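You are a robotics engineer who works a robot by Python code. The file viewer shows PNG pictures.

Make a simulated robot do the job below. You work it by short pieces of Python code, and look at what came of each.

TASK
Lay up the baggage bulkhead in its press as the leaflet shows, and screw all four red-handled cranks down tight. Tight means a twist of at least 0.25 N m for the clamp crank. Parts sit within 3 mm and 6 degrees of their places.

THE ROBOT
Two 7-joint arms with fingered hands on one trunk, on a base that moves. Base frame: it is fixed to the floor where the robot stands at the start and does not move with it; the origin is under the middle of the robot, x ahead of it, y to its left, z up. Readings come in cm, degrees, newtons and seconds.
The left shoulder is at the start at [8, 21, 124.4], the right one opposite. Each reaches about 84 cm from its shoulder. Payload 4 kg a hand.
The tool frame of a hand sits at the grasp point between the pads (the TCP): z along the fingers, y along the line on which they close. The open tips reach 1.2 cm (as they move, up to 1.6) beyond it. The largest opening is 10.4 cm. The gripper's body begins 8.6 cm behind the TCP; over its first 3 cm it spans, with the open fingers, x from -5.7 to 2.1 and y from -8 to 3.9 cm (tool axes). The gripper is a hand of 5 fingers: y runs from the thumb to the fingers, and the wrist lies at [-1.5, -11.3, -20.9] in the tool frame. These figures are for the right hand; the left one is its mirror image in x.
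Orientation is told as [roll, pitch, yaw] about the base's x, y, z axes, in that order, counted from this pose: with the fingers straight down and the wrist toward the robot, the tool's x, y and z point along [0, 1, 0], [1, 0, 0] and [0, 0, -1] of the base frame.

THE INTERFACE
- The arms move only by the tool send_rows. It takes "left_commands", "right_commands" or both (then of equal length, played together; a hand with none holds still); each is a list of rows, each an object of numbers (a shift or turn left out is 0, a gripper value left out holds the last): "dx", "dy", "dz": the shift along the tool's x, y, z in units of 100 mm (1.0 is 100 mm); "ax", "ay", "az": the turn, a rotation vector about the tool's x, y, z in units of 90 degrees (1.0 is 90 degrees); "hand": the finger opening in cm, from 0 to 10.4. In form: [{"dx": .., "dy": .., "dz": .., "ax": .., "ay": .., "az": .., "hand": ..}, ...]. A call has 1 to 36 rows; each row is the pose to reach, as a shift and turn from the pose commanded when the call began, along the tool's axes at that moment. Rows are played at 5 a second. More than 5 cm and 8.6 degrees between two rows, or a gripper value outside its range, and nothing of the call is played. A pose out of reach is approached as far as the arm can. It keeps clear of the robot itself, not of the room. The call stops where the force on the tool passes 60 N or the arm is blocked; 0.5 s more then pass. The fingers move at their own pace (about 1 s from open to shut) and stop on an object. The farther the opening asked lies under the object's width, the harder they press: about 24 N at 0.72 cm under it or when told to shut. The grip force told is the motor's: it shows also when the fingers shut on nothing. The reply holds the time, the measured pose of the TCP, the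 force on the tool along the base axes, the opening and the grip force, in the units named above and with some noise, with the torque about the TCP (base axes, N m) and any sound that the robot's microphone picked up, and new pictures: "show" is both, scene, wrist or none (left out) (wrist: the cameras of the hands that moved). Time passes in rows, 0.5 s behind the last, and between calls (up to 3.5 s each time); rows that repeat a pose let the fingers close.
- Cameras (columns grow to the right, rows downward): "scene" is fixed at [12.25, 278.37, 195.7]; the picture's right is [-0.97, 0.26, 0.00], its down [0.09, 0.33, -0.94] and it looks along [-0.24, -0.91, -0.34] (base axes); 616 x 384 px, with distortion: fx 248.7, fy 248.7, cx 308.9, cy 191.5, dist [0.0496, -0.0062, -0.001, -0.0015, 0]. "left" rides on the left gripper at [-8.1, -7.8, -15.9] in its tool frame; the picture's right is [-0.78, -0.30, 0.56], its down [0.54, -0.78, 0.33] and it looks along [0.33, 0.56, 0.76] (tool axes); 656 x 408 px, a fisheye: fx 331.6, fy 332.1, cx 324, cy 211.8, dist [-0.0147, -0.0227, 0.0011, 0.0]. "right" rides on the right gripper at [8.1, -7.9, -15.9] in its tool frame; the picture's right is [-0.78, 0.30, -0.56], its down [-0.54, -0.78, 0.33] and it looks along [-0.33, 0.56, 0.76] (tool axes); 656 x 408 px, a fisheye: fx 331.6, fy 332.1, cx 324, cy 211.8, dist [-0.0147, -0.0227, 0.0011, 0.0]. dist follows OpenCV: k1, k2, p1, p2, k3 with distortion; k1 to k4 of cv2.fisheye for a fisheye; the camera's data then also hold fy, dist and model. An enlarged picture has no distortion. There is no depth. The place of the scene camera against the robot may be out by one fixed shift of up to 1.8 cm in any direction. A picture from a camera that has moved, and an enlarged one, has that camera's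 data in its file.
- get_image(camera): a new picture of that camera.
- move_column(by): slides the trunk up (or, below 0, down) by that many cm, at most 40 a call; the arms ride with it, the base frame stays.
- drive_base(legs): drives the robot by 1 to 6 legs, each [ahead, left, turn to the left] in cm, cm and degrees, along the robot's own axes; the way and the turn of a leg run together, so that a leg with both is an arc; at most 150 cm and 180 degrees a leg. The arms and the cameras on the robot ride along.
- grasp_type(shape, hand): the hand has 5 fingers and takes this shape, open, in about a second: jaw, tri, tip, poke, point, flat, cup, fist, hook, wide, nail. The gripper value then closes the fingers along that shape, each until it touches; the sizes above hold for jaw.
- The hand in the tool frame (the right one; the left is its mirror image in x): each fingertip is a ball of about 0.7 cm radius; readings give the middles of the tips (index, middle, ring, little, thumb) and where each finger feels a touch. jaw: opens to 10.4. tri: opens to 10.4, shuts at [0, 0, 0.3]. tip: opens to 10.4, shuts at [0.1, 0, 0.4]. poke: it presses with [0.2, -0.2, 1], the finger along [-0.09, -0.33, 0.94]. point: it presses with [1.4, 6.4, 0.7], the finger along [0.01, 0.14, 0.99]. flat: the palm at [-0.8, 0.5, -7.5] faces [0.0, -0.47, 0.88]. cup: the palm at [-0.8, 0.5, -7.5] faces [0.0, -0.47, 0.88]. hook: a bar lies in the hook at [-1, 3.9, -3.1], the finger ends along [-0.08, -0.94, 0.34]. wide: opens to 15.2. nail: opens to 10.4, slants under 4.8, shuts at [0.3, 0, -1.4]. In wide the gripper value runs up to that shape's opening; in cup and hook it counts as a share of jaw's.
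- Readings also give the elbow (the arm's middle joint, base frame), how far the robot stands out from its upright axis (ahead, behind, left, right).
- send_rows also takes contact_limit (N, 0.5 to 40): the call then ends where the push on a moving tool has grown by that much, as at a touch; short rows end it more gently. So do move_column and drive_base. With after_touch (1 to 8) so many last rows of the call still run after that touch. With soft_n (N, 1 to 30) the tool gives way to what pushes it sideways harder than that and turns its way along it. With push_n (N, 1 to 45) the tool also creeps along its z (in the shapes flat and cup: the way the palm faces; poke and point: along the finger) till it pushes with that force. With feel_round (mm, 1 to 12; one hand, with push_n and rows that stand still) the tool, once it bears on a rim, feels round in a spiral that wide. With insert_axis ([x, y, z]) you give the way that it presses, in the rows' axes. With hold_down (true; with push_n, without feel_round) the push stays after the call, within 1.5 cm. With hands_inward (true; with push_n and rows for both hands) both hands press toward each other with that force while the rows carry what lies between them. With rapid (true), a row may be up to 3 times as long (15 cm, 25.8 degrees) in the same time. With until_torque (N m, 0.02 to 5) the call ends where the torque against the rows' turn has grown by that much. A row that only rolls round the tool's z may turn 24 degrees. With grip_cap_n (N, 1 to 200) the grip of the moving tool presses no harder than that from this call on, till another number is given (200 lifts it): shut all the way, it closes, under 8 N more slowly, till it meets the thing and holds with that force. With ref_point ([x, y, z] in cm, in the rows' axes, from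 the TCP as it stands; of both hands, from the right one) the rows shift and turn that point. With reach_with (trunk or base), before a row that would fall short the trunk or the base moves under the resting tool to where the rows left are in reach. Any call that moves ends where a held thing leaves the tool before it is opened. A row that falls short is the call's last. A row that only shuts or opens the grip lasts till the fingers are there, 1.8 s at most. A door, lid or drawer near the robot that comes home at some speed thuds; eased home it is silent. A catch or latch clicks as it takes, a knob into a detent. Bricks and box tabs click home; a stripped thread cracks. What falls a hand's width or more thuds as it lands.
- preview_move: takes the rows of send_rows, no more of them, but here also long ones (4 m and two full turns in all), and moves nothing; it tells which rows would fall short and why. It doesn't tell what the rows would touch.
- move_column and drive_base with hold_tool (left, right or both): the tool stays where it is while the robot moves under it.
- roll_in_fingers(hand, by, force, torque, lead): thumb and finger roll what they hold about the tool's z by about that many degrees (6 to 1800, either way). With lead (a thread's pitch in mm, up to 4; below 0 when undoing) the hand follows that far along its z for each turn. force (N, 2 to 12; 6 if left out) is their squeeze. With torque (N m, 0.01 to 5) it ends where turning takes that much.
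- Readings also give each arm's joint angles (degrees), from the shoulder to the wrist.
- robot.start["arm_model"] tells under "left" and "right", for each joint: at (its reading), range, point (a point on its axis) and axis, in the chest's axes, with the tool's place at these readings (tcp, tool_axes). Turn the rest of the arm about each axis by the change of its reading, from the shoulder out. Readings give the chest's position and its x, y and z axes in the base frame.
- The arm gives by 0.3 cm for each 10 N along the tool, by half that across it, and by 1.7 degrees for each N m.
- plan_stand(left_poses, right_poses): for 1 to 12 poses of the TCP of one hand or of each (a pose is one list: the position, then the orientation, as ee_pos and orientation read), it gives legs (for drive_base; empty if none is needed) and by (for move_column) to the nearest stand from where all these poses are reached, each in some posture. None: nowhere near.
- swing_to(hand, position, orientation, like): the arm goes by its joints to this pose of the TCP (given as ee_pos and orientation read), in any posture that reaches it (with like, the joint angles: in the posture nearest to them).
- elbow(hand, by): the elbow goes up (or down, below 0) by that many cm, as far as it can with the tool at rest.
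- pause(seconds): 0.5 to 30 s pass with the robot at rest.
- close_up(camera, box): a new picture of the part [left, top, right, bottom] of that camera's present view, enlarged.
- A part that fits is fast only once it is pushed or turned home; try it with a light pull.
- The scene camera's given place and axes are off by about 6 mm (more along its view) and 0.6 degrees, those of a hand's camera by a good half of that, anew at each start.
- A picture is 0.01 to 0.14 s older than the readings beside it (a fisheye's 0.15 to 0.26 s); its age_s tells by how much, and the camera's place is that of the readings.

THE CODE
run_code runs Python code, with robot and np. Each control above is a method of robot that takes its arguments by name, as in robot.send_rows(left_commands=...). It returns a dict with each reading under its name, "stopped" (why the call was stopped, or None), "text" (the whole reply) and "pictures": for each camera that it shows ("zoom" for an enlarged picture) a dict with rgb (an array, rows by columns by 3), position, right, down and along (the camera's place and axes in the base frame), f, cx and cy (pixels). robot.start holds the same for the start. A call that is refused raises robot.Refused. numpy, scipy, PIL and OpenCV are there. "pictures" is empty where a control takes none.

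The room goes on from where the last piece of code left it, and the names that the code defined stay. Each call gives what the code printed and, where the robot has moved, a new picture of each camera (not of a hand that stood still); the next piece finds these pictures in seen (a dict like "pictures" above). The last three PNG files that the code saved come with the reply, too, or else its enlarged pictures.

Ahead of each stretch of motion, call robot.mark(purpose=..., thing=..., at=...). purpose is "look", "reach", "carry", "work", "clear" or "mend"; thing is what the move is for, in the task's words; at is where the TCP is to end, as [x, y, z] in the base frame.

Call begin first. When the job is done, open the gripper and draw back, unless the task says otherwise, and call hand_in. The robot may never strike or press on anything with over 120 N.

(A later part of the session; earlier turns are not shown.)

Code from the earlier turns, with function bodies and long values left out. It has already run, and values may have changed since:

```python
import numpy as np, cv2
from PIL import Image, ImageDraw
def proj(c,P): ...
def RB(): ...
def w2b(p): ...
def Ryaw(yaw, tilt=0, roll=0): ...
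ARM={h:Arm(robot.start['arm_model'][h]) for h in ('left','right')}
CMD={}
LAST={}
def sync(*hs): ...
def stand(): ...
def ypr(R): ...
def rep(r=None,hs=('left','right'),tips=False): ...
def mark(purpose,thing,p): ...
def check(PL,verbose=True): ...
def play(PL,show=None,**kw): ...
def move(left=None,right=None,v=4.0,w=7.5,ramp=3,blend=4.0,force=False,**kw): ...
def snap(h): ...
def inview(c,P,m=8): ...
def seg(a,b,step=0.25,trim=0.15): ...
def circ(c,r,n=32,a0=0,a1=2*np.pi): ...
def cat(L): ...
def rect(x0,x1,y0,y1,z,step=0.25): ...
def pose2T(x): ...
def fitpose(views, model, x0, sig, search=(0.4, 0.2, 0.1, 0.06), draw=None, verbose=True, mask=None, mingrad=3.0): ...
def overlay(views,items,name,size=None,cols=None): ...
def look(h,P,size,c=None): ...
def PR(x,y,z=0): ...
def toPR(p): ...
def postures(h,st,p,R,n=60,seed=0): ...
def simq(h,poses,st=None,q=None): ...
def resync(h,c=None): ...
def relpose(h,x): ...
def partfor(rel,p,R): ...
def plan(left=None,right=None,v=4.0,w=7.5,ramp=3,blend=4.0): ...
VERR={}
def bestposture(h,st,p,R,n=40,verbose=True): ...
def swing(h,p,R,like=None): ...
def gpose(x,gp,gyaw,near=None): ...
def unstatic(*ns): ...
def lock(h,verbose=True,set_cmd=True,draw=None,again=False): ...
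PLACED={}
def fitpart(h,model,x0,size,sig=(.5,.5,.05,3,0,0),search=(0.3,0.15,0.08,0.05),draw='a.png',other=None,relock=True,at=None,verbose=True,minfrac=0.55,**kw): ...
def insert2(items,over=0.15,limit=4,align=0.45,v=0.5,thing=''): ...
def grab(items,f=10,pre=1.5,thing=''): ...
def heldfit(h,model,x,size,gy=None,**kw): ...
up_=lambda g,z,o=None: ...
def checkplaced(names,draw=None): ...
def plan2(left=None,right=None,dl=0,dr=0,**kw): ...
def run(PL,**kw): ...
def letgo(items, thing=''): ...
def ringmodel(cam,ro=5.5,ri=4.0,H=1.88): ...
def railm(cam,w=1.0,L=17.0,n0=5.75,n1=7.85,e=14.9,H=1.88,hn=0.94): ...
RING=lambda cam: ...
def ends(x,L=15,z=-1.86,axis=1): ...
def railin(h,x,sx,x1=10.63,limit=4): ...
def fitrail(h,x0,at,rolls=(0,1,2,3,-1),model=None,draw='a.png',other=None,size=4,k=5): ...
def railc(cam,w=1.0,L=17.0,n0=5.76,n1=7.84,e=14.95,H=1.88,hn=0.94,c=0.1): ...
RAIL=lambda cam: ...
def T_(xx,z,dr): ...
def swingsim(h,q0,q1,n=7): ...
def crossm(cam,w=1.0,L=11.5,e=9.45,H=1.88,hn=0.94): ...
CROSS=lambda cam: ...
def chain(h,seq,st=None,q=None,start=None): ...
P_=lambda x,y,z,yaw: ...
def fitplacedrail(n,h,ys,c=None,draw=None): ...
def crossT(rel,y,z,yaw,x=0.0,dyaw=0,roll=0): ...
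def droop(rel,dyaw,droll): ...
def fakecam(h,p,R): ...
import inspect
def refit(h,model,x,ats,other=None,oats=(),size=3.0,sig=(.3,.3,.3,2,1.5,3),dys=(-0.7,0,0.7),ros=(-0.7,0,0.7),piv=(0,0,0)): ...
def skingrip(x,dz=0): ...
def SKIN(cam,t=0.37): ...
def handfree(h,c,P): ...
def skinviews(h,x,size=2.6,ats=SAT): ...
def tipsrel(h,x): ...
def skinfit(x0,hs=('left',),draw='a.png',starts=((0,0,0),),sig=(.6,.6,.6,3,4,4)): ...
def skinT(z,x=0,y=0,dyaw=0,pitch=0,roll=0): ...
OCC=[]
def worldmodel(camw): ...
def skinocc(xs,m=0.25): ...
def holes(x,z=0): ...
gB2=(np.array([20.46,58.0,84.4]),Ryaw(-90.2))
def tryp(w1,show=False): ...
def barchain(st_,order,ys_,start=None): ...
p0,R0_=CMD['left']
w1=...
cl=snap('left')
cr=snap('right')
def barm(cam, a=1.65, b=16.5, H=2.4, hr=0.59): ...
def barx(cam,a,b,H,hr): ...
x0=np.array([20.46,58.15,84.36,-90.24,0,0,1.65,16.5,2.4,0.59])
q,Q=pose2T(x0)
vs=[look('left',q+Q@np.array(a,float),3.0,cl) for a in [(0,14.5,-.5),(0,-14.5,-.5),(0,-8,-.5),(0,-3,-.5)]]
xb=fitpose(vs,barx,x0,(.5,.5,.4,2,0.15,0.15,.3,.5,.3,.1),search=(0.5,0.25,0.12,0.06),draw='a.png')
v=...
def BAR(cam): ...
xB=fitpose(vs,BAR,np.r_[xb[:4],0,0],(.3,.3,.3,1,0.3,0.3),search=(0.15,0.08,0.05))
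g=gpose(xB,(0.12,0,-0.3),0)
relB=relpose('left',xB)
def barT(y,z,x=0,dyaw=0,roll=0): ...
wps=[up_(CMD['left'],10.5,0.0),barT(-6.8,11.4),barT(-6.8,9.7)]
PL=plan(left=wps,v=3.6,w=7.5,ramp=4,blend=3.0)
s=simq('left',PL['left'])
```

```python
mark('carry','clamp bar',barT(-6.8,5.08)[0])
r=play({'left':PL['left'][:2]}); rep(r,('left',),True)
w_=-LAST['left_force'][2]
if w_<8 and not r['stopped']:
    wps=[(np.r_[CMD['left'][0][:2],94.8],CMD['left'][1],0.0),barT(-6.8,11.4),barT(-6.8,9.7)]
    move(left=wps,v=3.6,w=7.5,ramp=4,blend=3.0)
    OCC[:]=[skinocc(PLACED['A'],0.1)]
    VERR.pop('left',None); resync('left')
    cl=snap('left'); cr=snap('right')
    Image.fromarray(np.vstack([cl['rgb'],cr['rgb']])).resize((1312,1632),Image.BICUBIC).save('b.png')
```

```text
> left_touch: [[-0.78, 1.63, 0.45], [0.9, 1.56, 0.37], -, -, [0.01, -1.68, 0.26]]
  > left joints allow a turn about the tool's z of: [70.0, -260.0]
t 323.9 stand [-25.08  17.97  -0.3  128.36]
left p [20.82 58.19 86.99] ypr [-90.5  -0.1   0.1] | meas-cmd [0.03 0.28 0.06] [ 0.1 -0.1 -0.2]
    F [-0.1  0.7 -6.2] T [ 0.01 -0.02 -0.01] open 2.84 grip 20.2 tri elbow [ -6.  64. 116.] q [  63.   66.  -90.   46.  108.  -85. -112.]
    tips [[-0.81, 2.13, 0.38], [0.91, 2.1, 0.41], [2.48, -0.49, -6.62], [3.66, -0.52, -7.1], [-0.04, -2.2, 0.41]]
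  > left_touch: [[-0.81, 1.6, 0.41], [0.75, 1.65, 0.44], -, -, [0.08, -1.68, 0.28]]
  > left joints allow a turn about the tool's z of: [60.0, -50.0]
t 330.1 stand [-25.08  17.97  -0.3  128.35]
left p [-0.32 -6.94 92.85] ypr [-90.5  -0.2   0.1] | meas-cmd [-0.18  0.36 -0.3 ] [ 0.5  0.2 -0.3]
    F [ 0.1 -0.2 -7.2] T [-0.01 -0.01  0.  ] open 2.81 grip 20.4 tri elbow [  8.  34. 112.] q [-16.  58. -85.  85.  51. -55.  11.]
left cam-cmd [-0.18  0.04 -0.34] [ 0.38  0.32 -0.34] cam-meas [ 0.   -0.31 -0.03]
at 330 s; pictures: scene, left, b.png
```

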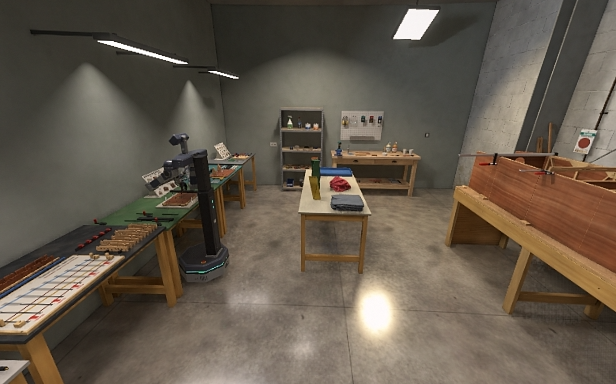

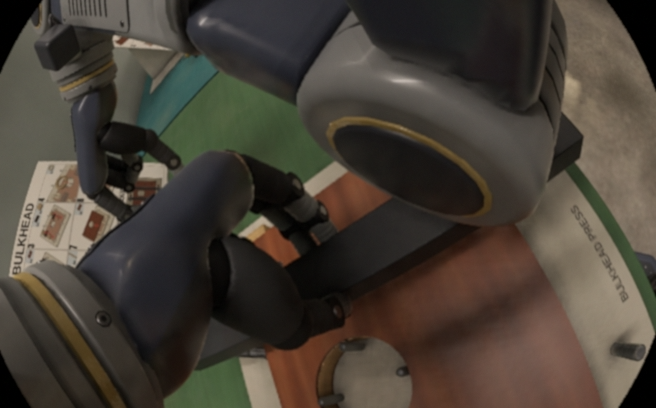

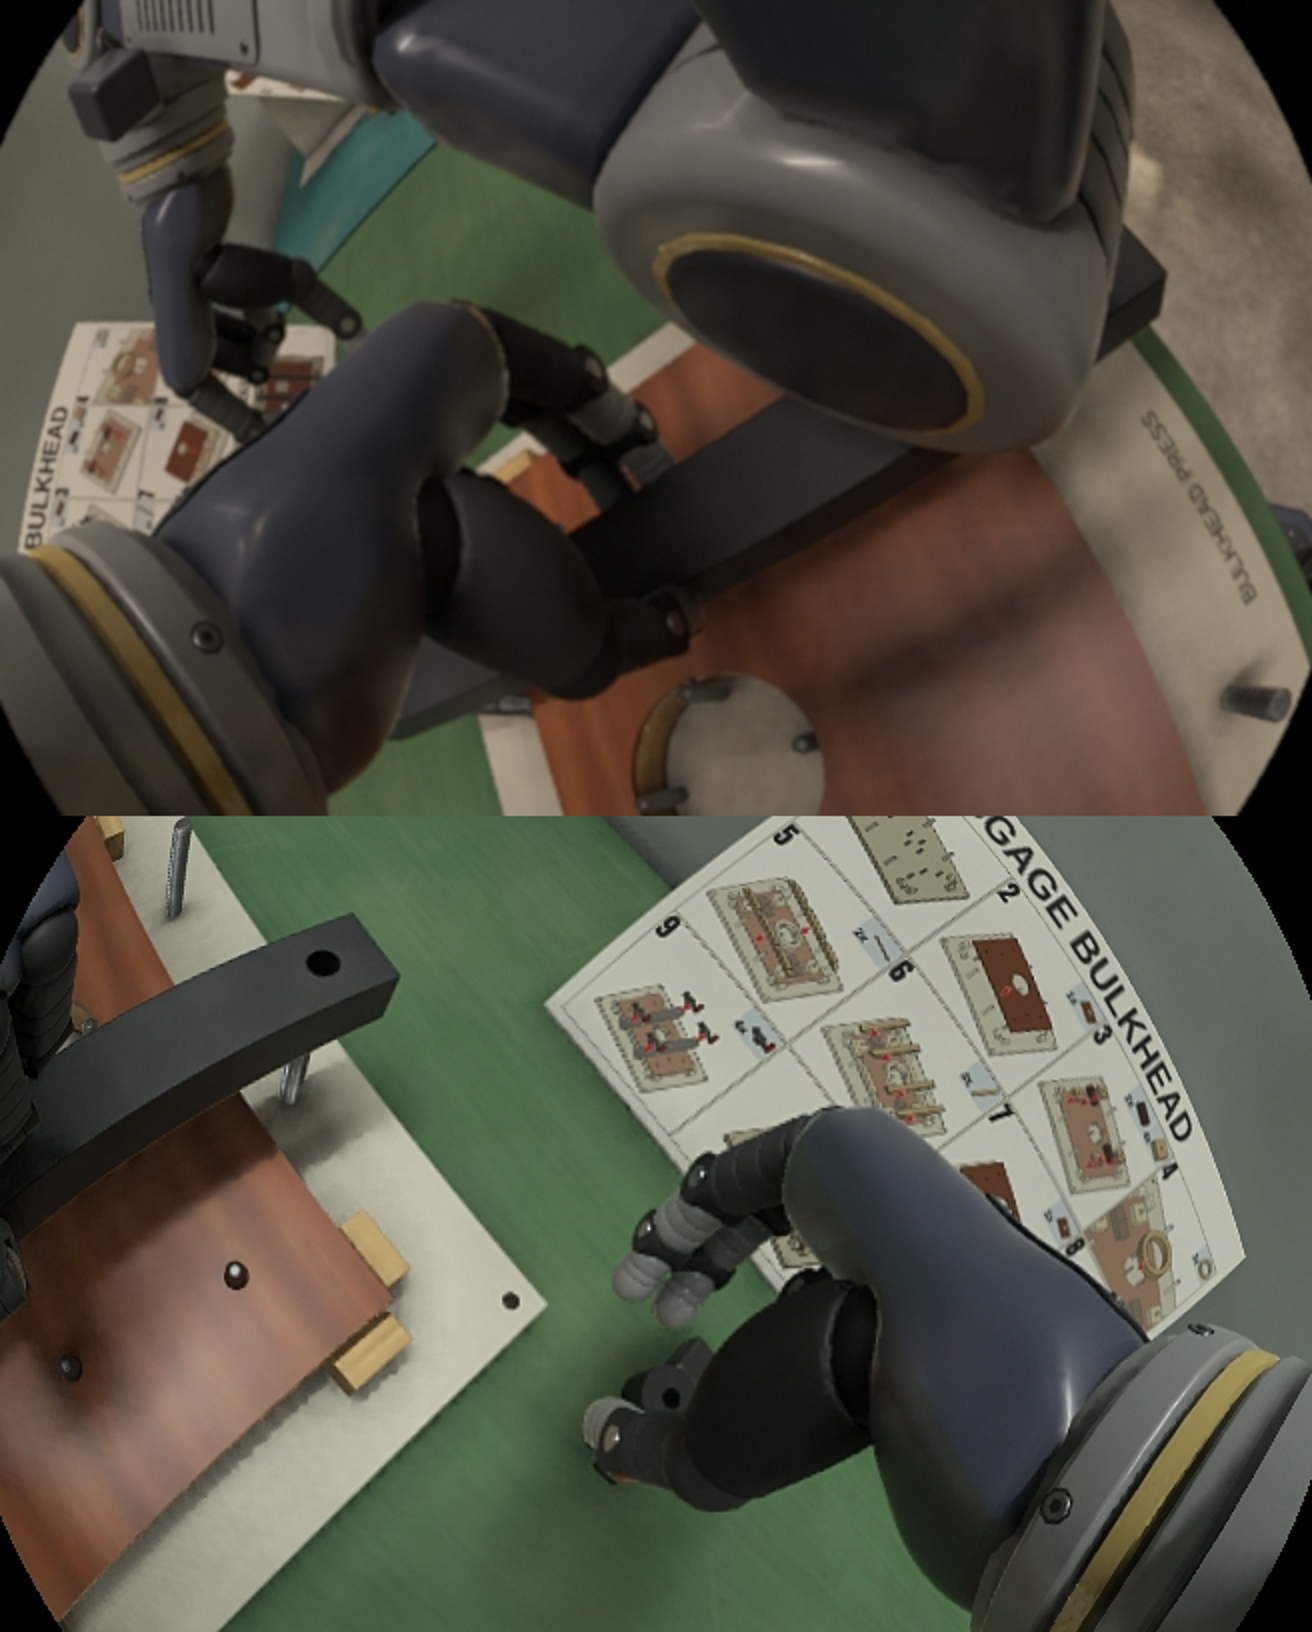

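```python
rep(None); print(cl['position'].round(1), w2b(LAST['right_elbow']).round(1), LAST['right_force'])
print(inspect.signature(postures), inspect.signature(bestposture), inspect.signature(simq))
try:
    ps_=postures('right',*CMD['right']); 
    for a in ps_: print(np.round(a,0) if not isinstance(a,tuple) else [np.round(b,0) for b in a])
except Exception as e: print(e)
```

```text
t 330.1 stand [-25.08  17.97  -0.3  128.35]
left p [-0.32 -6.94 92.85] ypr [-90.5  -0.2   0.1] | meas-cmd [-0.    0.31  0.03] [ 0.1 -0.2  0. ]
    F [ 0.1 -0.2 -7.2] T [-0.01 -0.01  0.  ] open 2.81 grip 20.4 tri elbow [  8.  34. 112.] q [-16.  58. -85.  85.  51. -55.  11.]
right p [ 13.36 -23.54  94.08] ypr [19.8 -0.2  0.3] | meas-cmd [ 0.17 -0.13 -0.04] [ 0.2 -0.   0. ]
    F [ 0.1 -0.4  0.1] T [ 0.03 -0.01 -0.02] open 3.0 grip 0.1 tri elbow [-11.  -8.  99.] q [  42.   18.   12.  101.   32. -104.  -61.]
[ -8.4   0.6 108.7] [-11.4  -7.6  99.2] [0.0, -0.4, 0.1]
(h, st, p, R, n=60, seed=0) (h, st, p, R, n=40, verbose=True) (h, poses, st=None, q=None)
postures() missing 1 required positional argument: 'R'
at 330 s; pictures: none, as the robot has not moved
```

```python
sync('right') if False else None
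def camview(h,p,R,pts):
    c=fakecam(h,p,R); out=[]
    for P in pts:
        uv=proj(c,np.array(P,float)); out.append((uv.round(0).tolist(), bool(inview(c,np.array(P,float),8) and handfree(h,c,np.array(P,float))), round(float(np.linalg.norm(np.array(P)-c['position'])))))
    return out
for tg,yaw,tilt in [((16,-26,94),60,0),((17,-26,94),75,0),((17,-25,94),75,8),((18,-25,94),90,10),((17,-24,95),80,10)]:
    PL=plan(right=[(np.array(tg,float),Ryaw(yaw,tilt),3.0)],v=3,w=7.5,ramp=3); s=simq('right',PL['right'])
    print(tg,yaw,tilt,'n',len(s),'minmargin',s[:,3].min().round(0),'elbow path',s[::3,:3].round(0).tolist(),'end',s[-1].round(0))
    print('    ',camview('right',np.array(tg,float),Ryaw(yaw,tilt),[PR(14.25,-6.8,8.5),PR(14.25,6.8,8.5),PR(14.25,6.8,5),(19.28,-29.23,84)]))
```

```text
(16, -26, 94) 60 0 n 10 minmargin 0.0 elbow path [[-11.0, -8.0, 99.0], [-8.0, -11.0, 101.0], [-7.0, -15.0, 103.0], [-7.0, -16.0, 103.0]] end [  -7.  -16.  103.    0.    0.   53.   37.   -7.   72.   44. -115.  -92.]
     [([262.0, 50.0], True, 29), ([262.0, -24.0], False, 40), ([248.0, -3.0], False, 42), ([294.0, 328.0], False, 30)]
(17, -26, 94) 75 0 n 12 minmargin 0.0 elbow path [[-11.0, -8.0, 99.0], [-8.0, -11.0, 101.0], [-8.0, -16.0, 103.0], [-7.0, -20.0, 106.0]] end [  -7.  -20.  106.    0.    0.   58.   45.  -22.   62.   53. -115. -100.]
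     [([302.0, 62.0], True, 31), ([317.0, -1.0], False, 42), ([302.0, 18.0], True, 44), ([275.0, 336.0], True, 29)]
(17, -25, 94) 75 8 n 12 minmargin 0.0 elbow path [[-11.0, -8.0, 99.0], [-9.0, -11.0, 101.0], [-8.0, -16.0, 103.0], [-8.0, -20.0, 106.0]] end [  -8.  -21.  106.    0.    0.   59.   45.  -23.   58.   61. -115. -101.]
     [([286.0, 86.0], True, 31), ([297.0, 26.0], True, 43), ([282.0, 45.0], True, 44), ([271.0, 362.0], True, 28)]
(18, -25, 94) 90 10 n 14 minmargin 0.0 elbow path [[-11.0, -8.0, 99.0], [-9.0, -11.0, 101.0], [-8.0, -17.0, 103.0], [-7.0, -22.0, 108.0], [-6.0, -24.0, 110.0]] end [  -6.  -24.  110.    0.    0.   59.   55.  -39.   43.   73. -115. -113.]
     [([316.0, 106.0], True, 33), ([338.0, 60.0], True, 45), ([322.0, 78.0], True, 46), ([246.0, 365.0], True, 27)]
(17, -24, 95) 80 10 n 12 minmargin 0.0 elbow path [[-11.0, -8.0, 99.0], [-8.0, -11.0, 101.0], [-9.0, -18.0, 104.0], [-8.0, -22.0, 107.0]] end [  -8.  -22.  107.    0.    0.   62.   48.  -32.   56.   70. -115. -101.]
     [([290.0, 109.0], True, 32), ([305.0, 51.0], True, 43), ([290.0, 69.0], True, 45), ([259.0, 380.0], True, 28)]
at 330 s; pictures: none, as the robot has not moved
```

```python
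ps_=postures('right',stand(),*CMD['right'],n=80)
print(type(ps_),len(ps_))
for a in sorted(ps_,key=lambda a:np.ravel(a[1] if isinstance(a,tuple) else a)[0])[:40:2]: print([np.round(b,0).tolist() for b in a] if isinstance(a,tuple) else np.round(a,0))
for tg,yaw,tilt,roll in [((18,-30,94),45,10,0),((20,-30,94),45,15,0),((20,-30,94),45,10,15),((20,-30,94),45,10,-15),((20,-28,94),70,10,15),((20,-28,94),70,10,-15)]:
    PL=plan(right=[(np.array(tg,float),Ryaw(yaw,tilt,roll),3.0)],v=3,w=7.5,ramp=3); s=simq('right',PL['right'])
    print(tg,yaw,tilt,roll,'n',len(s),'minmargin',s[:,3].min().round(0),'elbow path',s[::3,:3].round(0).tolist(),'end',s[-1].round(0))
    print('    ',camview('right',np.array(tg,float),Ryaw(yaw,tilt,roll),[PR(14.25,-6.8,8.5),PR(14.25,6.8,8.5),PR(14.25,6.8,5),(19.28,-29.23,84)]))
```

```text
[  78.  111. -147.  100. -152.  -13. -113.] margin 0 elbow [-13. -30. 141.]
[  86.  105. -137.  100.  157.  -12.  -69.] margin 7 elbow [-17. -32. 138.]
[  95.   93. -123.  100.  111.  -23.  -34.] margin 12 elbow [-22. -33. 131.]
[ 103.   77. -108.  100.   90.  -42.  -28.] margin 4 elbow [-26. -31. 122.]
[ 93.  26. -53. 100.  51. -91. -46.] margin 14 elbow [-19. -15. 101.]
[  35.   19.   20.  100.   30. -105.  -63.] margin 10 elbow [-10.  -7.  99.]
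[  13.   24.   48.  100.   19. -109.  -72.] margin 6 elbow [ -6.  -4. 100.]
[   1.   34.   69.  100.    6. -111.  -84.] margin 4 elbow [ -1.  -1. 103.]
[-74. -66.  81. 100.  82. -53. -29.] margin 0 elbow [-27. -29. 116.]
[  -5.   49.   86.  100.  -13. -110. -100.] margin 5 elbow [  5.   1. 109.]
[-77. -36. 108. 100.  60. -81. -40.] margin 30 elbow [-23. -19. 104.]
[   6.   92.  122.  100.  -58.  -84. -137.] margin 25 elbow [ 13.  -5. 131.]
[-99. -21. 143. 100.  45. -95. -51.] margin 4 elbow [-17. -12. 100.]
[  24.  111.  147.  100.  -76.  -60. -147.] margin 0 elbow [  8. -13. 141.]
[  80.  109. -145.  100.   18.   12.   76.] margin 2 elbow [-14. -31. 140.]
[  82.  108. -141.  100.    0.   11.   91.] margin 6 elbow [-15. -31. 139.]
[  88.  102. -133.  100.  -39.   14.  124.] margin 14 elbow [-18. -32. 136.]
[106.  65. -99. 100. -99.  54. 151.] margin 1 elbow [-27. -29. 116.]
[ 101.   32.  -67.  100. -123.   84.  138.] margin 6 elbow [-22. -18. 103.]
[  87.   23.  -45.  100. -132.   93.  131.] margin 20 elbow [-18. -14. 100.]
[  72.   19.  -25.  100. -138.   98.  127.] margin 17 elbow [-15. -11.  99.]
[  30.   19.   26.  100. -152.  106.  115.] margin 9 elbow [-10.  -6. 100.]
[  15.   23.   45.  100. -159.  108.  109.] margin 5 elbow [ -7.  -4. 100.]
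[ -5.  55.  91. 100. 159. 108.  73.] margin 5 elbow [  7.   1. 112.]
[ -73.  -47.   96.  100. -112.   71.  145.] margin 19 elbow [-26. -23. 108.]
[ 24. 111. 147. 100. 104.  60.  33.] margin 0 elbow [  8. -13. 141.]
<class 'list'> 26
[-2. -0.  2.  2.  1. -2. -1.]
[-1. -1.  1.  2.  1. -1. -1.]
[-0.  1.  2.  2.  3.  2.  1.]
[ 0.  1.  1.  2.  0. -2. -1.]
[ 0.  0.  1.  2.  0. -2. -1.]
[0. 2. 3. 2. 2. 1. 1.]
[ 1.  0.  0.  2. -3.  2.  2.]
[ 1.  0. -0.  2. -2.  2.  2.]
[ 1.  2. -3.  2.  0.  0.  1.]
[ 1.  2. -2.  2.  3. -0. -1.]
[ 2.  2. -2.  2. -1.  0.  2.]
[ 2.  2. -2.  2.  2. -0. -1.]
[ 2.  1. -2.  2.  2. -1. -0.]
(18, -30, 94) 45 10 0 n 8 minmargin 5.0 elbow path [[-11.0, -8.0, 99.0], [-7.0, -14.0, 102.0], [-6.0, -16.0, 104.0]] end [  -6.  -16.  104.    5.    0.   50.   40.   11.   63.   41. -110.  -91.]
     [([169.0, 35.0], True, 31), ([159.0, -26.0], False, 42), ([148.0, -3.0], False, 44), ([257.0, 299.0], True, 28)]
(20, -30, 94) 45 15 0 n 8 minmargin 8.0 elbow path [[-11.0, -8.0, 99.0], [-7.0, -14.0, 103.0], [-5.0, -17.0, 105.0]] end [  -5.  -17.  105.    8.    0.   50.   42.   12.   57.   45. -107.  -92.]
     [([143.0, 43.0], True, 31), ([137.0, -15.0], False, 43), ([126.0, 10.0], True, 44), ([234.0, 315.0], True, 27)]
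(20, -30, 94) 45 10 15 n 9 minmargin 4.0 elbow path [[-11.0, -8.0, 100.0], [-6.0, -15.0, 103.0], [-3.0, -20.0, 108.0]] end [  -2.  -20.  109.    5.    0.   50.   53.    9.   38.   39. -110.  -87.]
     [([151.0, 80.0], True, 33), ([143.0, 26.0], True, 45), ([140.0, 50.0], True, 47), ([264.0, 320.0], True, 28)]
(20, -30, 94) 45 10 -15 n 8 minmargin 12.0 elbow path [[-11.0, -8.0, 99.0], [-9.0, -11.0, 101.0], [-7.0, -13.0, 102.0]] end [  -7.  -13.  102.   15.    0.   48.   32.   11.   75.   44. -100.  -96.]
     [([162.0, -18.0], False, 27), ([163.0, -85.0], False, 39), ([144.0, -62.0], False, 40), ([212.0, 290.0], True, 26)]
(20, -28, 94) 70 10 15 n 12 minmargin 0.0 elbow path [[-11.0, -8.0, 99.0], [-7.0, -13.0, 102.0], [-4.0, -20.0, 107.0], [-0.0, -23.0, 113.0]] end [   0.  -23.  114.    2.    0.   48.   66.  -10.   16.   47. -113. -106.]
     [([244.0, 84.0], True, 34), ([255.0, 35.0], True, 47), ([248.0, 57.0], True, 48), ([268.0, 338.0], True, 28)]
(20, -28, 94) 70 10 -15 n 11 minmargin 3.0 elbow path [[-11.0, -8.0, 99.0], [-9.0, -11.0, 101.0], [-6.0, -15.0, 103.0], [-5.0, -17.0, 104.0]] end [  -5.  -17.  104.    3.    0.   49.   41.    6.   61.   46. -112. -114.]
     [([251.0, 25.0], True, 31), ([264.0, -28.0], False, 43), ([244.0, -11.0], False, 44), ([214.0, 311.0], True, 26)]
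at 330 s; pictures: none, as the robot has not moved
```

```python
for tg,yaw,tilt,roll in [((21,-26,94),60,20,0),((21,-24,94),60,25,0),((22,-24,94),70,25,0),((22,-22,94),70,25,-8),((22,-22,94),80,30,-10)]:
    PL=plan(right=[(np.array(tg,float),Ryaw(yaw,tilt,roll),3.0)],v=3,w=7.5,ramp=3); s=simq('right',PL['right'])
    print(tg,yaw,tilt,roll,'n',len(s),'minmargin',s[:,3].min().round(0),'elbow path',s[::3,:3].round(0).tolist(),'end',s[-1].round(0))
    print('    ',fakecam('right',np.array(tg,float),Ryaw(yaw,tilt,roll))['position'].round(0),camview('right',np.array(tg,float),Ryaw(yaw,tilt,roll),[PR(14.25,-6.8,8.5),PR(14.25,6.8,8.5),PR(0,-6.8,8.5),PR(-14.25,-6.8,8.5),(19.28,-29.23,84)]))
```

```text
(21, -26, 94) 60 20 0 n 10 minmargin 2.0 elbow path [[-11.0, -8.0, 99.0], [-8.0, -12.0, 101.0], [-4.0, -17.0, 105.0], [-4.0, -18.0, 106.0]] end [  -4.  -18.  106.    2.    0.   48.   45.    9.   48.   49. -113. -101.]
     [  8. -33. 106.] [([184.0, 78.0], True, 30), ([186.0, 22.0], True, 42), ([42.0, 37.0], True, 30), ([-50.0, 27.0], False, 37), ([233.0, 371.0], True, 25)]
(21, -24, 94) 60 25 0 n 11 minmargin 2.0 elbow path [[-11.0, -8.0, 99.0], [-9.0, -11.0, 101.0], [-5.0, -15.0, 103.0], [-4.0, -17.0, 105.0]] end [  -4.  -17.  105.    2.    0.   47.   43.   11.   50.   53. -113. -100.]
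     [  7. -32. 105.] [([178.0, 99.0], True, 29), ([177.0, 43.0], True, 41), ([31.0, 53.0], True, 29), ([-60.0, 36.0], False, 35), ([241.0, 406.0], False, 25)]
(22, -24, 94) 70 25 0 n 12 minmargin 0.0 elbow path [[-11.0, -8.0, 99.0], [-8.0, -11.0, 101.0], [-5.0, -15.0, 104.0], [-2.0, -19.0, 108.0]] end [  -2.  -19.  108.    0.    0.   47.   51.    6.   35.   52. -115. -109.]
     [ 10. -34. 105.] [([198.0, 100.0], True, 30), ([208.0, 53.0], True, 43), ([65.0, 42.0], True, 31), ([-22.0, 11.0], False, 38), ([215.0, 402.0], False, 24)]
(22, -22, 94) 70 25 -8 n 12 minmargin 2.0 elbow path [[-11.0, -8.0, 99.0], [-9.0, -10.0, 100.0], [-6.0, -13.0, 102.0], [-4.0, -16.0, 104.0]] end [  -4.  -16.  105.    2.    0.   45.   41.    9.   52.   55. -113. -107.]
     [  8. -31. 104.] [([194.0, 93.0], True, 27), ([204.0, 37.0], True, 40), ([54.0, 14.0], True, 28), ([-29.0, -23.0], False, 35), ([209.0, 425.0], False, 23)]
(22, -22, 94) 80 30 -10 n 13 minmargin 0.0 elbow path [[-11.0, -8.0, 99.0], [-9.0, -10.0, 100.0], [-6.0, -14.0, 102.0], [-4.0, -18.0, 106.0], [-4.0, -19.0, 107.0]] end [  -4.  -19.  107.    0.    0.   50.   48.   -3.   37.   65. -115. -116.]
     [  9. -34. 102.] [([211.0, 108.0], True, 29), ([223.0, 66.0], True, 42), ([90.0, 15.0], True, 30), ([12.0, -40.0], False, 37), ([192.0, 427.0], False, 22)]
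at 330 s; pictures: none, as the robot has not moved
```

```python
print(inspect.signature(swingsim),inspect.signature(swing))
A=ARM['right']; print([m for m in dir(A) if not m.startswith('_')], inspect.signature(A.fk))
for tg,yaw,tilt,roll in [((15,-25,95),35,5,0),((17,-25,95),50,10,0)]:
    print(tg,yaw); ps_=postures('right',stand(),np.array(tg,float),Ryaw(yaw,tilt,roll),n=80)
co=swingsim.__code__; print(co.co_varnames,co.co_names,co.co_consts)
co=swing.__code__; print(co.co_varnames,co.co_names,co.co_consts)
```

```text
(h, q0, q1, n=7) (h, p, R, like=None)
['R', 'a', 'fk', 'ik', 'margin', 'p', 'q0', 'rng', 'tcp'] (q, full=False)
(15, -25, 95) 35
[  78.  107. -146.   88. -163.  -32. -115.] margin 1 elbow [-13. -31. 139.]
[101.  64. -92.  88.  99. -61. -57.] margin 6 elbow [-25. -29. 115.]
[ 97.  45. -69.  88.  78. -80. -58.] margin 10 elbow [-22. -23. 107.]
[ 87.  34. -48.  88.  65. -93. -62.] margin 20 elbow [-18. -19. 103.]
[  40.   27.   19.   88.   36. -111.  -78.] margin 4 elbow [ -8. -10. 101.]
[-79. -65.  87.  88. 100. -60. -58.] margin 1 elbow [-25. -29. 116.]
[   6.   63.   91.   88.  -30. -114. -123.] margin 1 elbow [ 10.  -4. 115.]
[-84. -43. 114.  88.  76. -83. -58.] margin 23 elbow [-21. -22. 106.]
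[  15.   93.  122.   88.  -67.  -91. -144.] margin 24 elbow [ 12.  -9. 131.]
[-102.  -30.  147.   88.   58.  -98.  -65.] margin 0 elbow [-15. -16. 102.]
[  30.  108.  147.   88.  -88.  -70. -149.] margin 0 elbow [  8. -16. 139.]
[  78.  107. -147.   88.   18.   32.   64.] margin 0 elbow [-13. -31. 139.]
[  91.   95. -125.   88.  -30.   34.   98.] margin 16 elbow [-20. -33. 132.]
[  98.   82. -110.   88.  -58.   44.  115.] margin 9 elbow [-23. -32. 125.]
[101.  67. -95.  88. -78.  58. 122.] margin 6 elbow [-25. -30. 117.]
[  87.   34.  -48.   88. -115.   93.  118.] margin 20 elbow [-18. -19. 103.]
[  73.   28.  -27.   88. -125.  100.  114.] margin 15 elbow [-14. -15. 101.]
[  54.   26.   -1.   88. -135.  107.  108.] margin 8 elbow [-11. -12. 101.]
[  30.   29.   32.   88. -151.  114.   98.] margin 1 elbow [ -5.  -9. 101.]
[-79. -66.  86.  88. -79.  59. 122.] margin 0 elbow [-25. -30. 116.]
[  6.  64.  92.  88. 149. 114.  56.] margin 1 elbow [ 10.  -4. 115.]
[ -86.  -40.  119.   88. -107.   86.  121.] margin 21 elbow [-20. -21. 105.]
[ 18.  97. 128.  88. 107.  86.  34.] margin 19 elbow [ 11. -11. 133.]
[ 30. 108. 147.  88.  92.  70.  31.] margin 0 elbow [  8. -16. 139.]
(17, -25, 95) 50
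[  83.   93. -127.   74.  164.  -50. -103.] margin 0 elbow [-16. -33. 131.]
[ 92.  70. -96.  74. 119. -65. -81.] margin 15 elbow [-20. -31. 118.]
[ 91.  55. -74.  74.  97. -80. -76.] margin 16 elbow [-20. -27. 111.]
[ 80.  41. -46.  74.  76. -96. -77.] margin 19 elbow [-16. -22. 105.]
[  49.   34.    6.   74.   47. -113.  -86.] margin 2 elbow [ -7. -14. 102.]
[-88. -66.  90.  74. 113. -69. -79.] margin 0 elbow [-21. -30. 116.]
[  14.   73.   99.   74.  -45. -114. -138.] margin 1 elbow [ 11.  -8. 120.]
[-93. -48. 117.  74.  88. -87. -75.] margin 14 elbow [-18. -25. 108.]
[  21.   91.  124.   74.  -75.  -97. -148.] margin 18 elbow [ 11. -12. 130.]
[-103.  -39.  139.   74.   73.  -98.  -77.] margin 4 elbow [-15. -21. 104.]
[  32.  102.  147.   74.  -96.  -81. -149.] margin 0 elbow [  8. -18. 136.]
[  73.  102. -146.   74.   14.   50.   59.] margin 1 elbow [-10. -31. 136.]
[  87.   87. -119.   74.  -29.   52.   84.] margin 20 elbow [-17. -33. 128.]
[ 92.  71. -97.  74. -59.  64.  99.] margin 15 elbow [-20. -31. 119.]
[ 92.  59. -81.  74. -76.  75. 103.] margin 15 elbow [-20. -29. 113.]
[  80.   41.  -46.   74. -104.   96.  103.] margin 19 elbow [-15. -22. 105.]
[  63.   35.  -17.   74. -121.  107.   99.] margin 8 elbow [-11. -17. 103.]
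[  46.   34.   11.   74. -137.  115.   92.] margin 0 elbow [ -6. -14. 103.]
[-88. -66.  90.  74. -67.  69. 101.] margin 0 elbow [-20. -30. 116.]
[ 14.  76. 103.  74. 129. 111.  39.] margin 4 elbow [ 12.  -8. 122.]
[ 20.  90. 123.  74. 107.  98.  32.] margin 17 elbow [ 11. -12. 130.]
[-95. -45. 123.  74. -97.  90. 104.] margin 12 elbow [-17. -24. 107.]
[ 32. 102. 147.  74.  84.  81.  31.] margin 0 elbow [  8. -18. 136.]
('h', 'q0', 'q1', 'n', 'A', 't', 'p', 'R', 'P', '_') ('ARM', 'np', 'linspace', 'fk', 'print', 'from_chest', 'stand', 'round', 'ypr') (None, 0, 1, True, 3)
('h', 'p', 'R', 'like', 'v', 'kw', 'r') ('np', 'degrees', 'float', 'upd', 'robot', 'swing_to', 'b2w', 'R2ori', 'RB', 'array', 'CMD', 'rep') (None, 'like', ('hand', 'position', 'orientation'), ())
at 330 s; pictures: none, as the robot has not moved
```

```python
q0=np.array(LAST['right_joint angles'],float); q1=np.array([91,55,-74,74,97,-80,-76.])
try: swingsim('right',np.radians(q0),np.radians(q1),9)
except Exception as e: print(e)
print(camview('right',np.array([17,-25,95.]),Ryaw(50,10,0),[PR(14.25,-6.8,8.5),PR(14.25,6.8,8.5),PR(14.25,6.8,5),(19.28,-29.23,84)]))
print(camview('right',np.array([17,-25,95.]),Ryaw(50,18,0),[PR(14.25,-6.8,8.5),PR(14.25,6.8,8.5),PR(14.25,6.8,5),(19.28,-29.23,84)]))
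```

```text
[ 13.1 -23.4  94.5] [19.89 -0.09  0.08] [-11.  -8.  99.]
[ 17.3 -22.9  97. ] [27.85  5.47 -3.88] [-11. -10. 100.]
[ 20.2 -22.3  99.2] [35.47  9.04 -7.56] [-10. -13. 101.]
[ 22.1 -21.8 100.6] [ 42.26  10.92 -10.24] [-11. -16. 102.]
[ 23.  -21.5 101.1] [ 47.73  11.6  -11.41] [-12. -19. 103.]
[ 22.9 -21.7 100.7] [ 51.46  11.59 -10.85] [-13. -21. 105.]
[ 21.8 -22.4  99.4] [53.18 11.24 -8.63] [-15. -24. 107.]
[ 19.8 -23.7  97.5] [52.7  10.67 -5.03] [-17. -26. 109.]
[ 16.8 -25.6  95.1] [49.96  9.79 -0.44] [-20. -27. 111.]
[([201.0, 81.0], True, 29), ([188.0, 3.0], False, 40), ([176.0, 27.0], True, 41), ([281.0, 354.0], False, 30)]
[([191.0, 97.0], True, 29), ([175.0, 26.0], True, 40), ([163.0, 50.0], True, 42), ([279.0, 369.0], True, 29)]
at 330 s; pictures: none, as the robot has not moved
```

```python
tg=np.array([17,-25,95.]); mark('clear','clamp bar',tg)
swing('right',tg,Ryaw(50,15,0),like=np.radians([91,53,-72,74,99,-80,-76.]))
rep(None,('left',),True)
VERR.pop('left',None); resync('left'); VERR.pop('right',None); resync('right')
cl=snap('left'); cr=snap('right')
Image.fromarray(np.vstack([cl['rgb'],cr['rgb']])).resize((1312,1632),Image.BICUBIC).save('b.png')
```

```text
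> left_touch: [[-0.88, 1.58, 0.48], [0.83, 1.65, 0.28], -, -, [0.05, -1.79, 0.27]]
t 333.7 stand [-25.08  17.97  -0.3  128.18]
right p [ 17.01 -24.97  95.12] ypr [50.2 15.  -0.2] | meas-cmd [0.01 0.03 0.12] [-0.1 -0.1  0.1]
    F [-0.  -0.3 -0.8] T [-0.01 -0.03 -0.01] open 3.0 grip 0.1 tri elbow [-20. -26. 109.] q [ 91.  50. -68.  74.  96. -84. -79.]
t 333.7 stand [-25.08  17.97  -0.3  128.18]
left p [-0.35 -6.95 92.85] ypr [-90.5  -0.2   0.1] | meas-cmd [-0.03  0.29  0.03] [ 0.1 -0.2  0. ]
    F [-0.7  0.4 -6.5] T [-0.06  0.01  0.01] open 2.8 grip 19.9 tri elbow [  8.  34. 112.] q [-16.  58. -85.  85.  51. -55.  11.]
    tips [[-0.81, 2.13, 0.38], [0.7, 2.15, 0.28], [2.41, -0.33, -6.55], [3.66, -0.52, -7.1], [-0.01, -2.16, 0.29]]
left cam-cmd [-0.02 -0.02  0.01] [ 0.01  0.01 -0.03] cam-meas [ 0.01 -0.31 -0.03]
right cam-cmd [-0.02  0.16  0.07] [-0.11 -0.19  0.14] cam-meas [-0.04  0.12 -0.05]
at 334 s; pictures: scene, right, b.png
```

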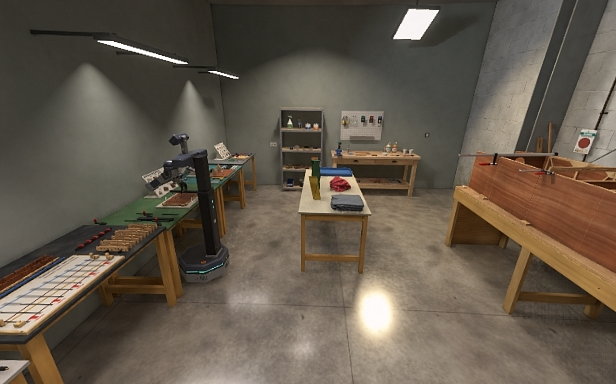

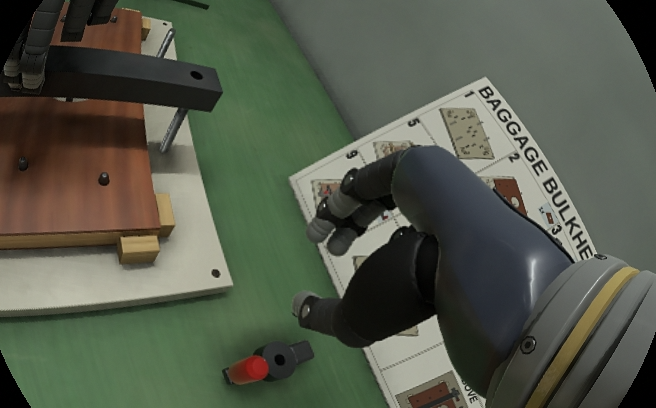

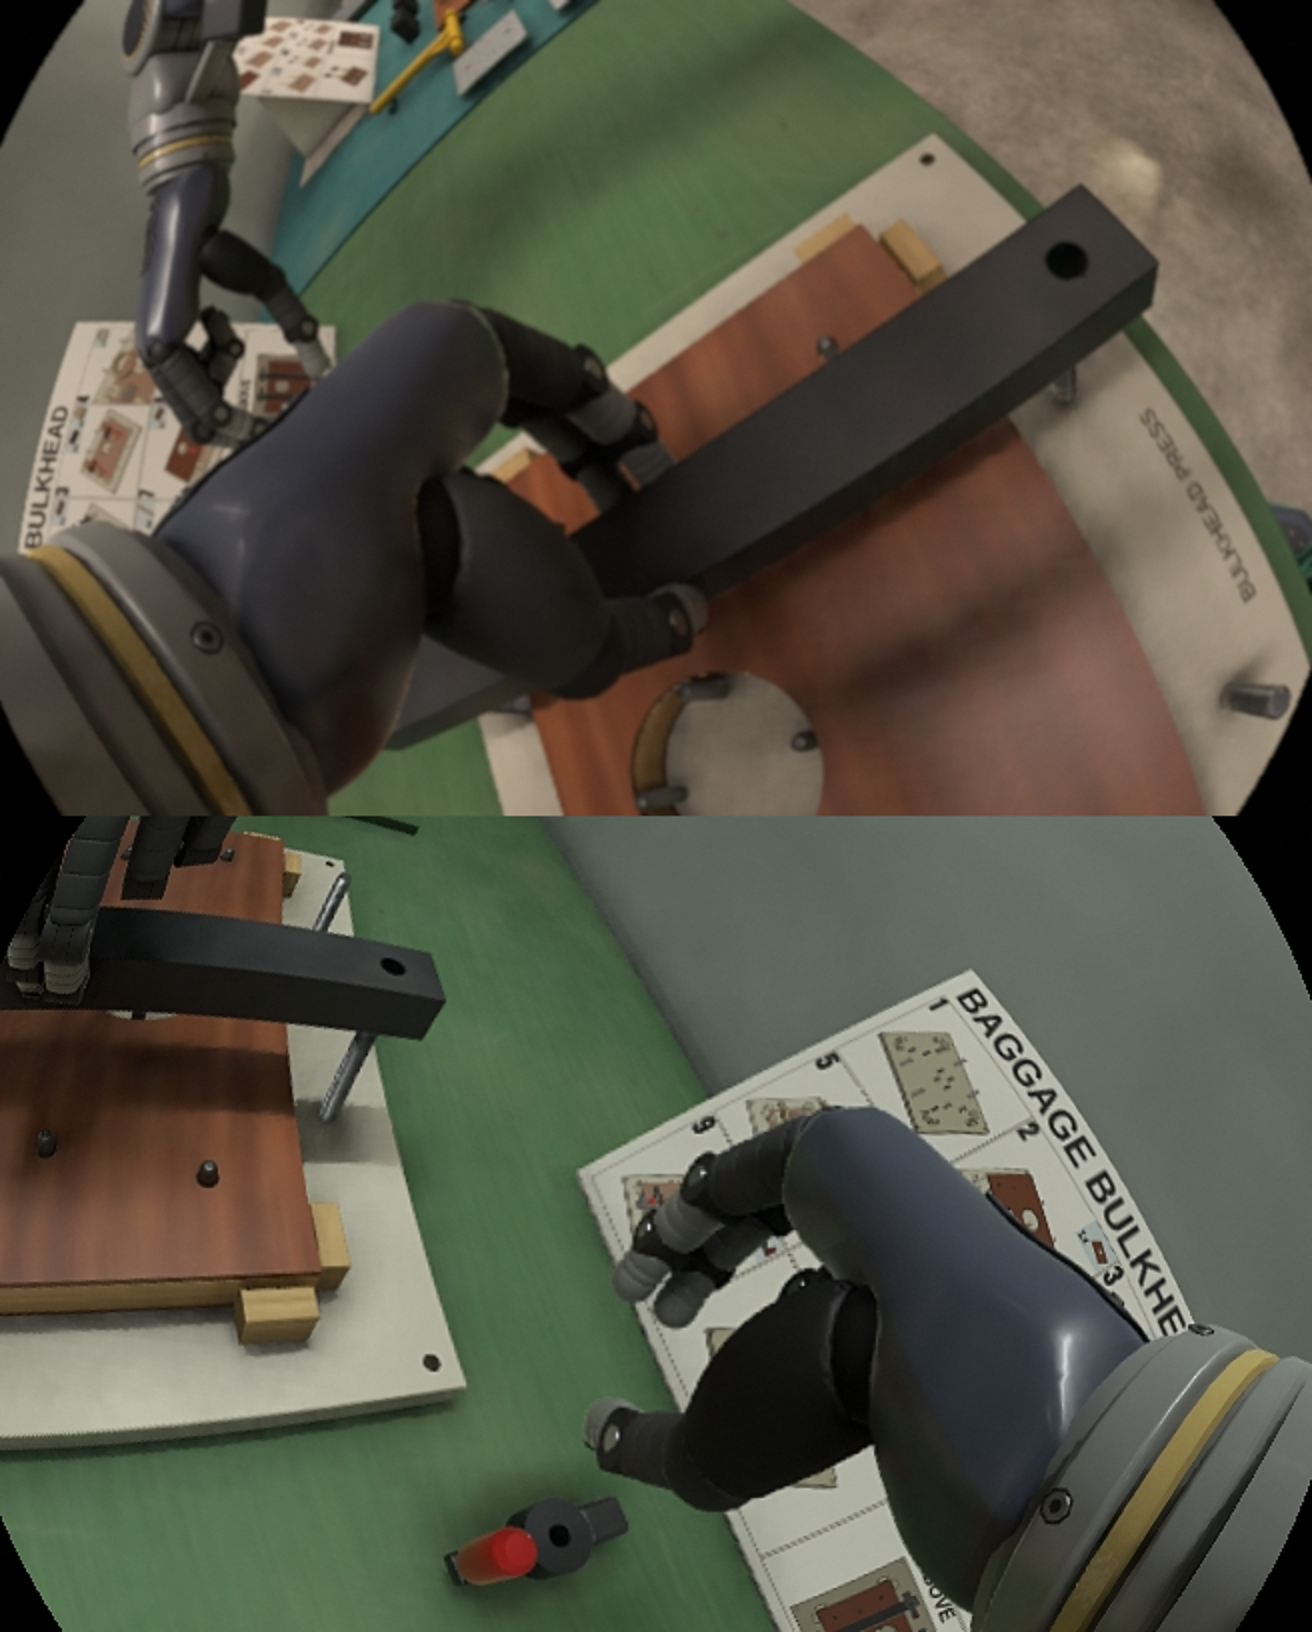

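```python
def boxocc(xs,lo,hi,m=0.2):
    q,Q=pose2T(xs); lo=np.array(lo)-m; hi=np.array(hi)+m
    def f(cam,P):
        c=Q.T@(cam-q); L=(P-q)@Q; d=L-c; d=np.where(np.abs(d)<1e-9,1e-9,d); t0=(lo-c)/d; t1=(hi-c)/d
        tn=np.minimum(t0,t1).max(1); tf=np.maximum(t0,t1).min(1); return (tn<tf)&(tn<1)
    return f
def barocc(xs,m=0.3): return boxocc(xs,(-1.7,-16.5,-2.4),(1.7,16.5,0),m)
def frameocc(): return boxocc(PLACED['A'],(-11.5,-17,-2.6),(11.5,17,-0.35),0.0)
def bholes(x,y):
    q,Q=pose2T(x); return [(toPR(q+Q@np.array([0,s*14.25,-2.4]))-[s*14.25,y,0]).round(2).tolist() for s in(1,-1)]
def barcheck(y,x=None,m=0.5,dys=(-1,0,1),ros=(-1,0,1)):
    x=partfor(relB,*CMD['left']) if x is None else x
    OCC[:]=[skinocc(PLACED['A'],0.1),barocc(x,m)]+[barocc(PLACED[k],0.1) for k in ('Ba','Bb') if k in PLACED]
    lock('left',again=True); lock('right',again=True)
    x=partfor(relB,*CMD['left'])
    xl=refit('left',BAR,x,[(0,-14.5,0),(0,-8,0),(0,11,-1)],None,dys=dys,ros=ros); print(' left only',bholes(xl,y))
    x=refit('left',BAR,xl,[(0,-14.5,0),(0,-8,0),(0,11,-1)],'right',[(0,14.5,-.5),(0,8,-.5)],dys=(-0.5,0,0.5),ros=(-0.5,0,0.5)); print(' both',bholes(x,y))
    return x
x=barcheck(-6.8)
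```

```text
lock left [(56, 56), (13, 16), (7, 12)] err [-0.06  0.1   0.01  0.   -0.05 -0.09]
   actual-cmd [-0.07  0.05  0.06] [ 0.1   0.05 -0.01]
lock right [(48, 50), (61, 78), (21, 21), (17, 17), (16, 16), (7, 10)] err [-0.05  0.05  0.04 -0.08  0.25 -0.1 ]
   actual-cmd [-0.12 -0.24 -0.13] [-0.01 -0.01 -0.08]
125 [ -0.48  -7.    93.09 -89.48  -0.45   1.24] [(69, 72), (32, 32), (24, 70)]
125 [ -0.48  -7.    93.09 -89.48  -0.45   1.24] [(69, 72), (32, 32), (24, 70)]
125 [ -0.48  -7.01  93.09 -89.49  -0.46   1.23] [(69, 72), (32, 32), (24, 70)]
 left only [[-0.29, 0.32, 7.24], [-0.29, -0.03, 6.63]]
220 [ -0.47  -7.06  92.95 -89.71  -0.02   0.6 ] [(70, 72), (32, 32), (25, 71), (64, 69), (29, 29)]
220 [ -0.47  -7.06  92.95 -89.71  -0.02   0.6 ] [(70, 72), (32, 32), (25, 71), (64, 69), (29, 29)]
220 [ -0.47  -7.06  92.95 -89.71  -0.02   0.6 ] [(70, 72), (32, 32), (25, 71), (64, 69), (29, 29)]
 both [[-0.31, 0.22, 6.95], [-0.31, -0.01, 6.65]]
at 334 s; pictures: a.png
```

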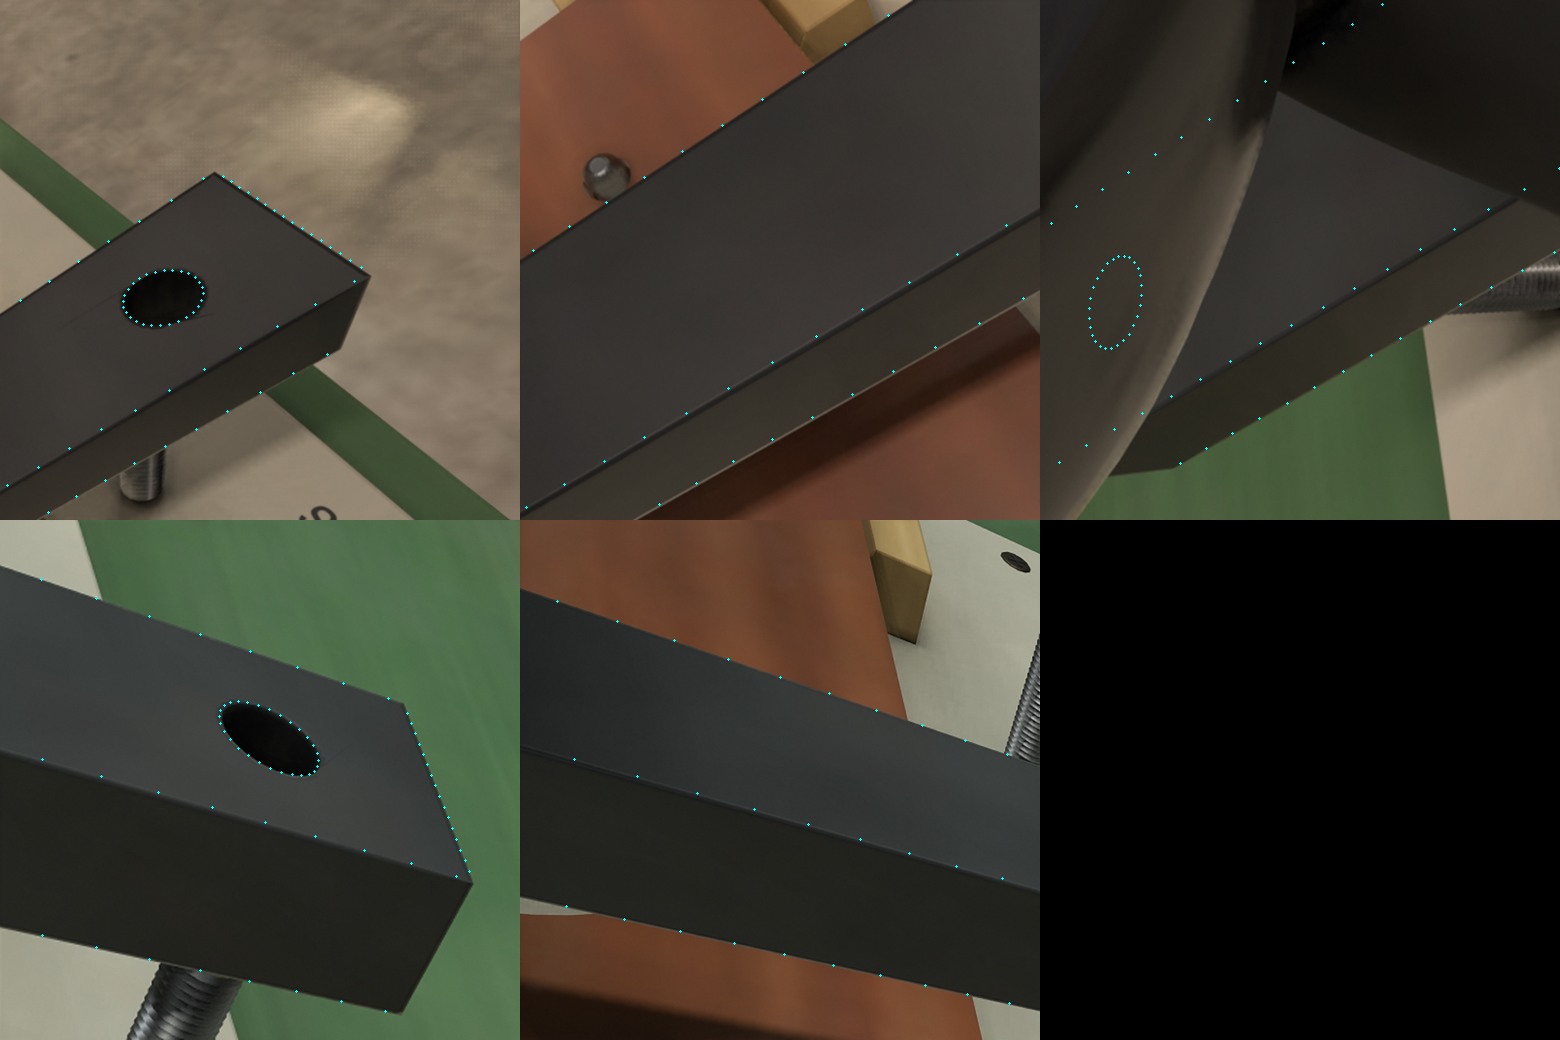

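```python
relB=relpose('left',x)
mark('carry','clamp bar',barT(-6.8,5.08)[0])
move(left=[barT(-6.8,8.8)],v=0.3,w=0.4,ramp=2,contact_limit=4)
x=barcheck(-6.8,m=0.3,dys=(0,),ros=(0,))
```

```text
> left_touch: [[-0.75, 1.6, 0.41], [0.9, 1.59, 0.29], -, -, [-0.05, -1.75, 0.34]]
  > left joints allow a turn about the tool's z of: [110.0, -160.0]
t 334.9 stand [-25.08  17.97  -0.3  128.18]
left p [ 0.1  -7.12 92.5 ] ypr [-90.5   0.3  -0.7] | meas-cmd [0.19 0.21 0.01] [-0.5 -0.   0.5]
    F [ 0.2  1.1 -7.1] T [0.02 0.01 0.04] open 2.81 grip 19.9 tri elbow [  8.  34. 112.] q [-16.  57. -85.  84.  52. -54.  10.]
lock left [(63, 67), (10, 14), (8, 12), (5, 6)] err [-0.16  0.23 -0.08 -0.06 -0.24 -0.03]
   actual-cmd [-0.05  0.07  0.09] [-0.24  0.07  0.45]
lock right [(49, 50), (69, 86), (21, 21), (17, 17), (16, 16), (7, 10)] err [-0.05  0.06  0.04 -0.11  0.11 -0.07]
   actual-cmd [0.   0.14 0.04] [-0.01 -0.02 -0.  ]
113 [ -0.12  -7.09  92.66 -89.74  -0.54  -0.51] [(58, 71), (30, 30), (25, 72)]
 left only [[-0.0, 0.17, 6.38], [0.0, -0.04, 6.63]]
208 [ -0.21  -7.11  92.62 -89.6   -0.28  -0.1 ] [(61, 71), (29, 29), (25, 70), (64, 69), (29, 29)]
208 [ -0.21  -7.11  92.62 -89.6   -0.28  -0.1 ] [(61, 71), (29, 29), (25, 70), (64, 69), (29, 29)]
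208 [ -0.21  -7.11  92.62 -89.6   -0.28  -0.1 ] [(61, 71), (29, 29), (25, 70), (64, 69), (29, 29)]
 both [[-0.07, 0.19, 6.44], [-0.07, -0.09, 6.49]]
at 335 s; pictures: scene, left, a.png
```

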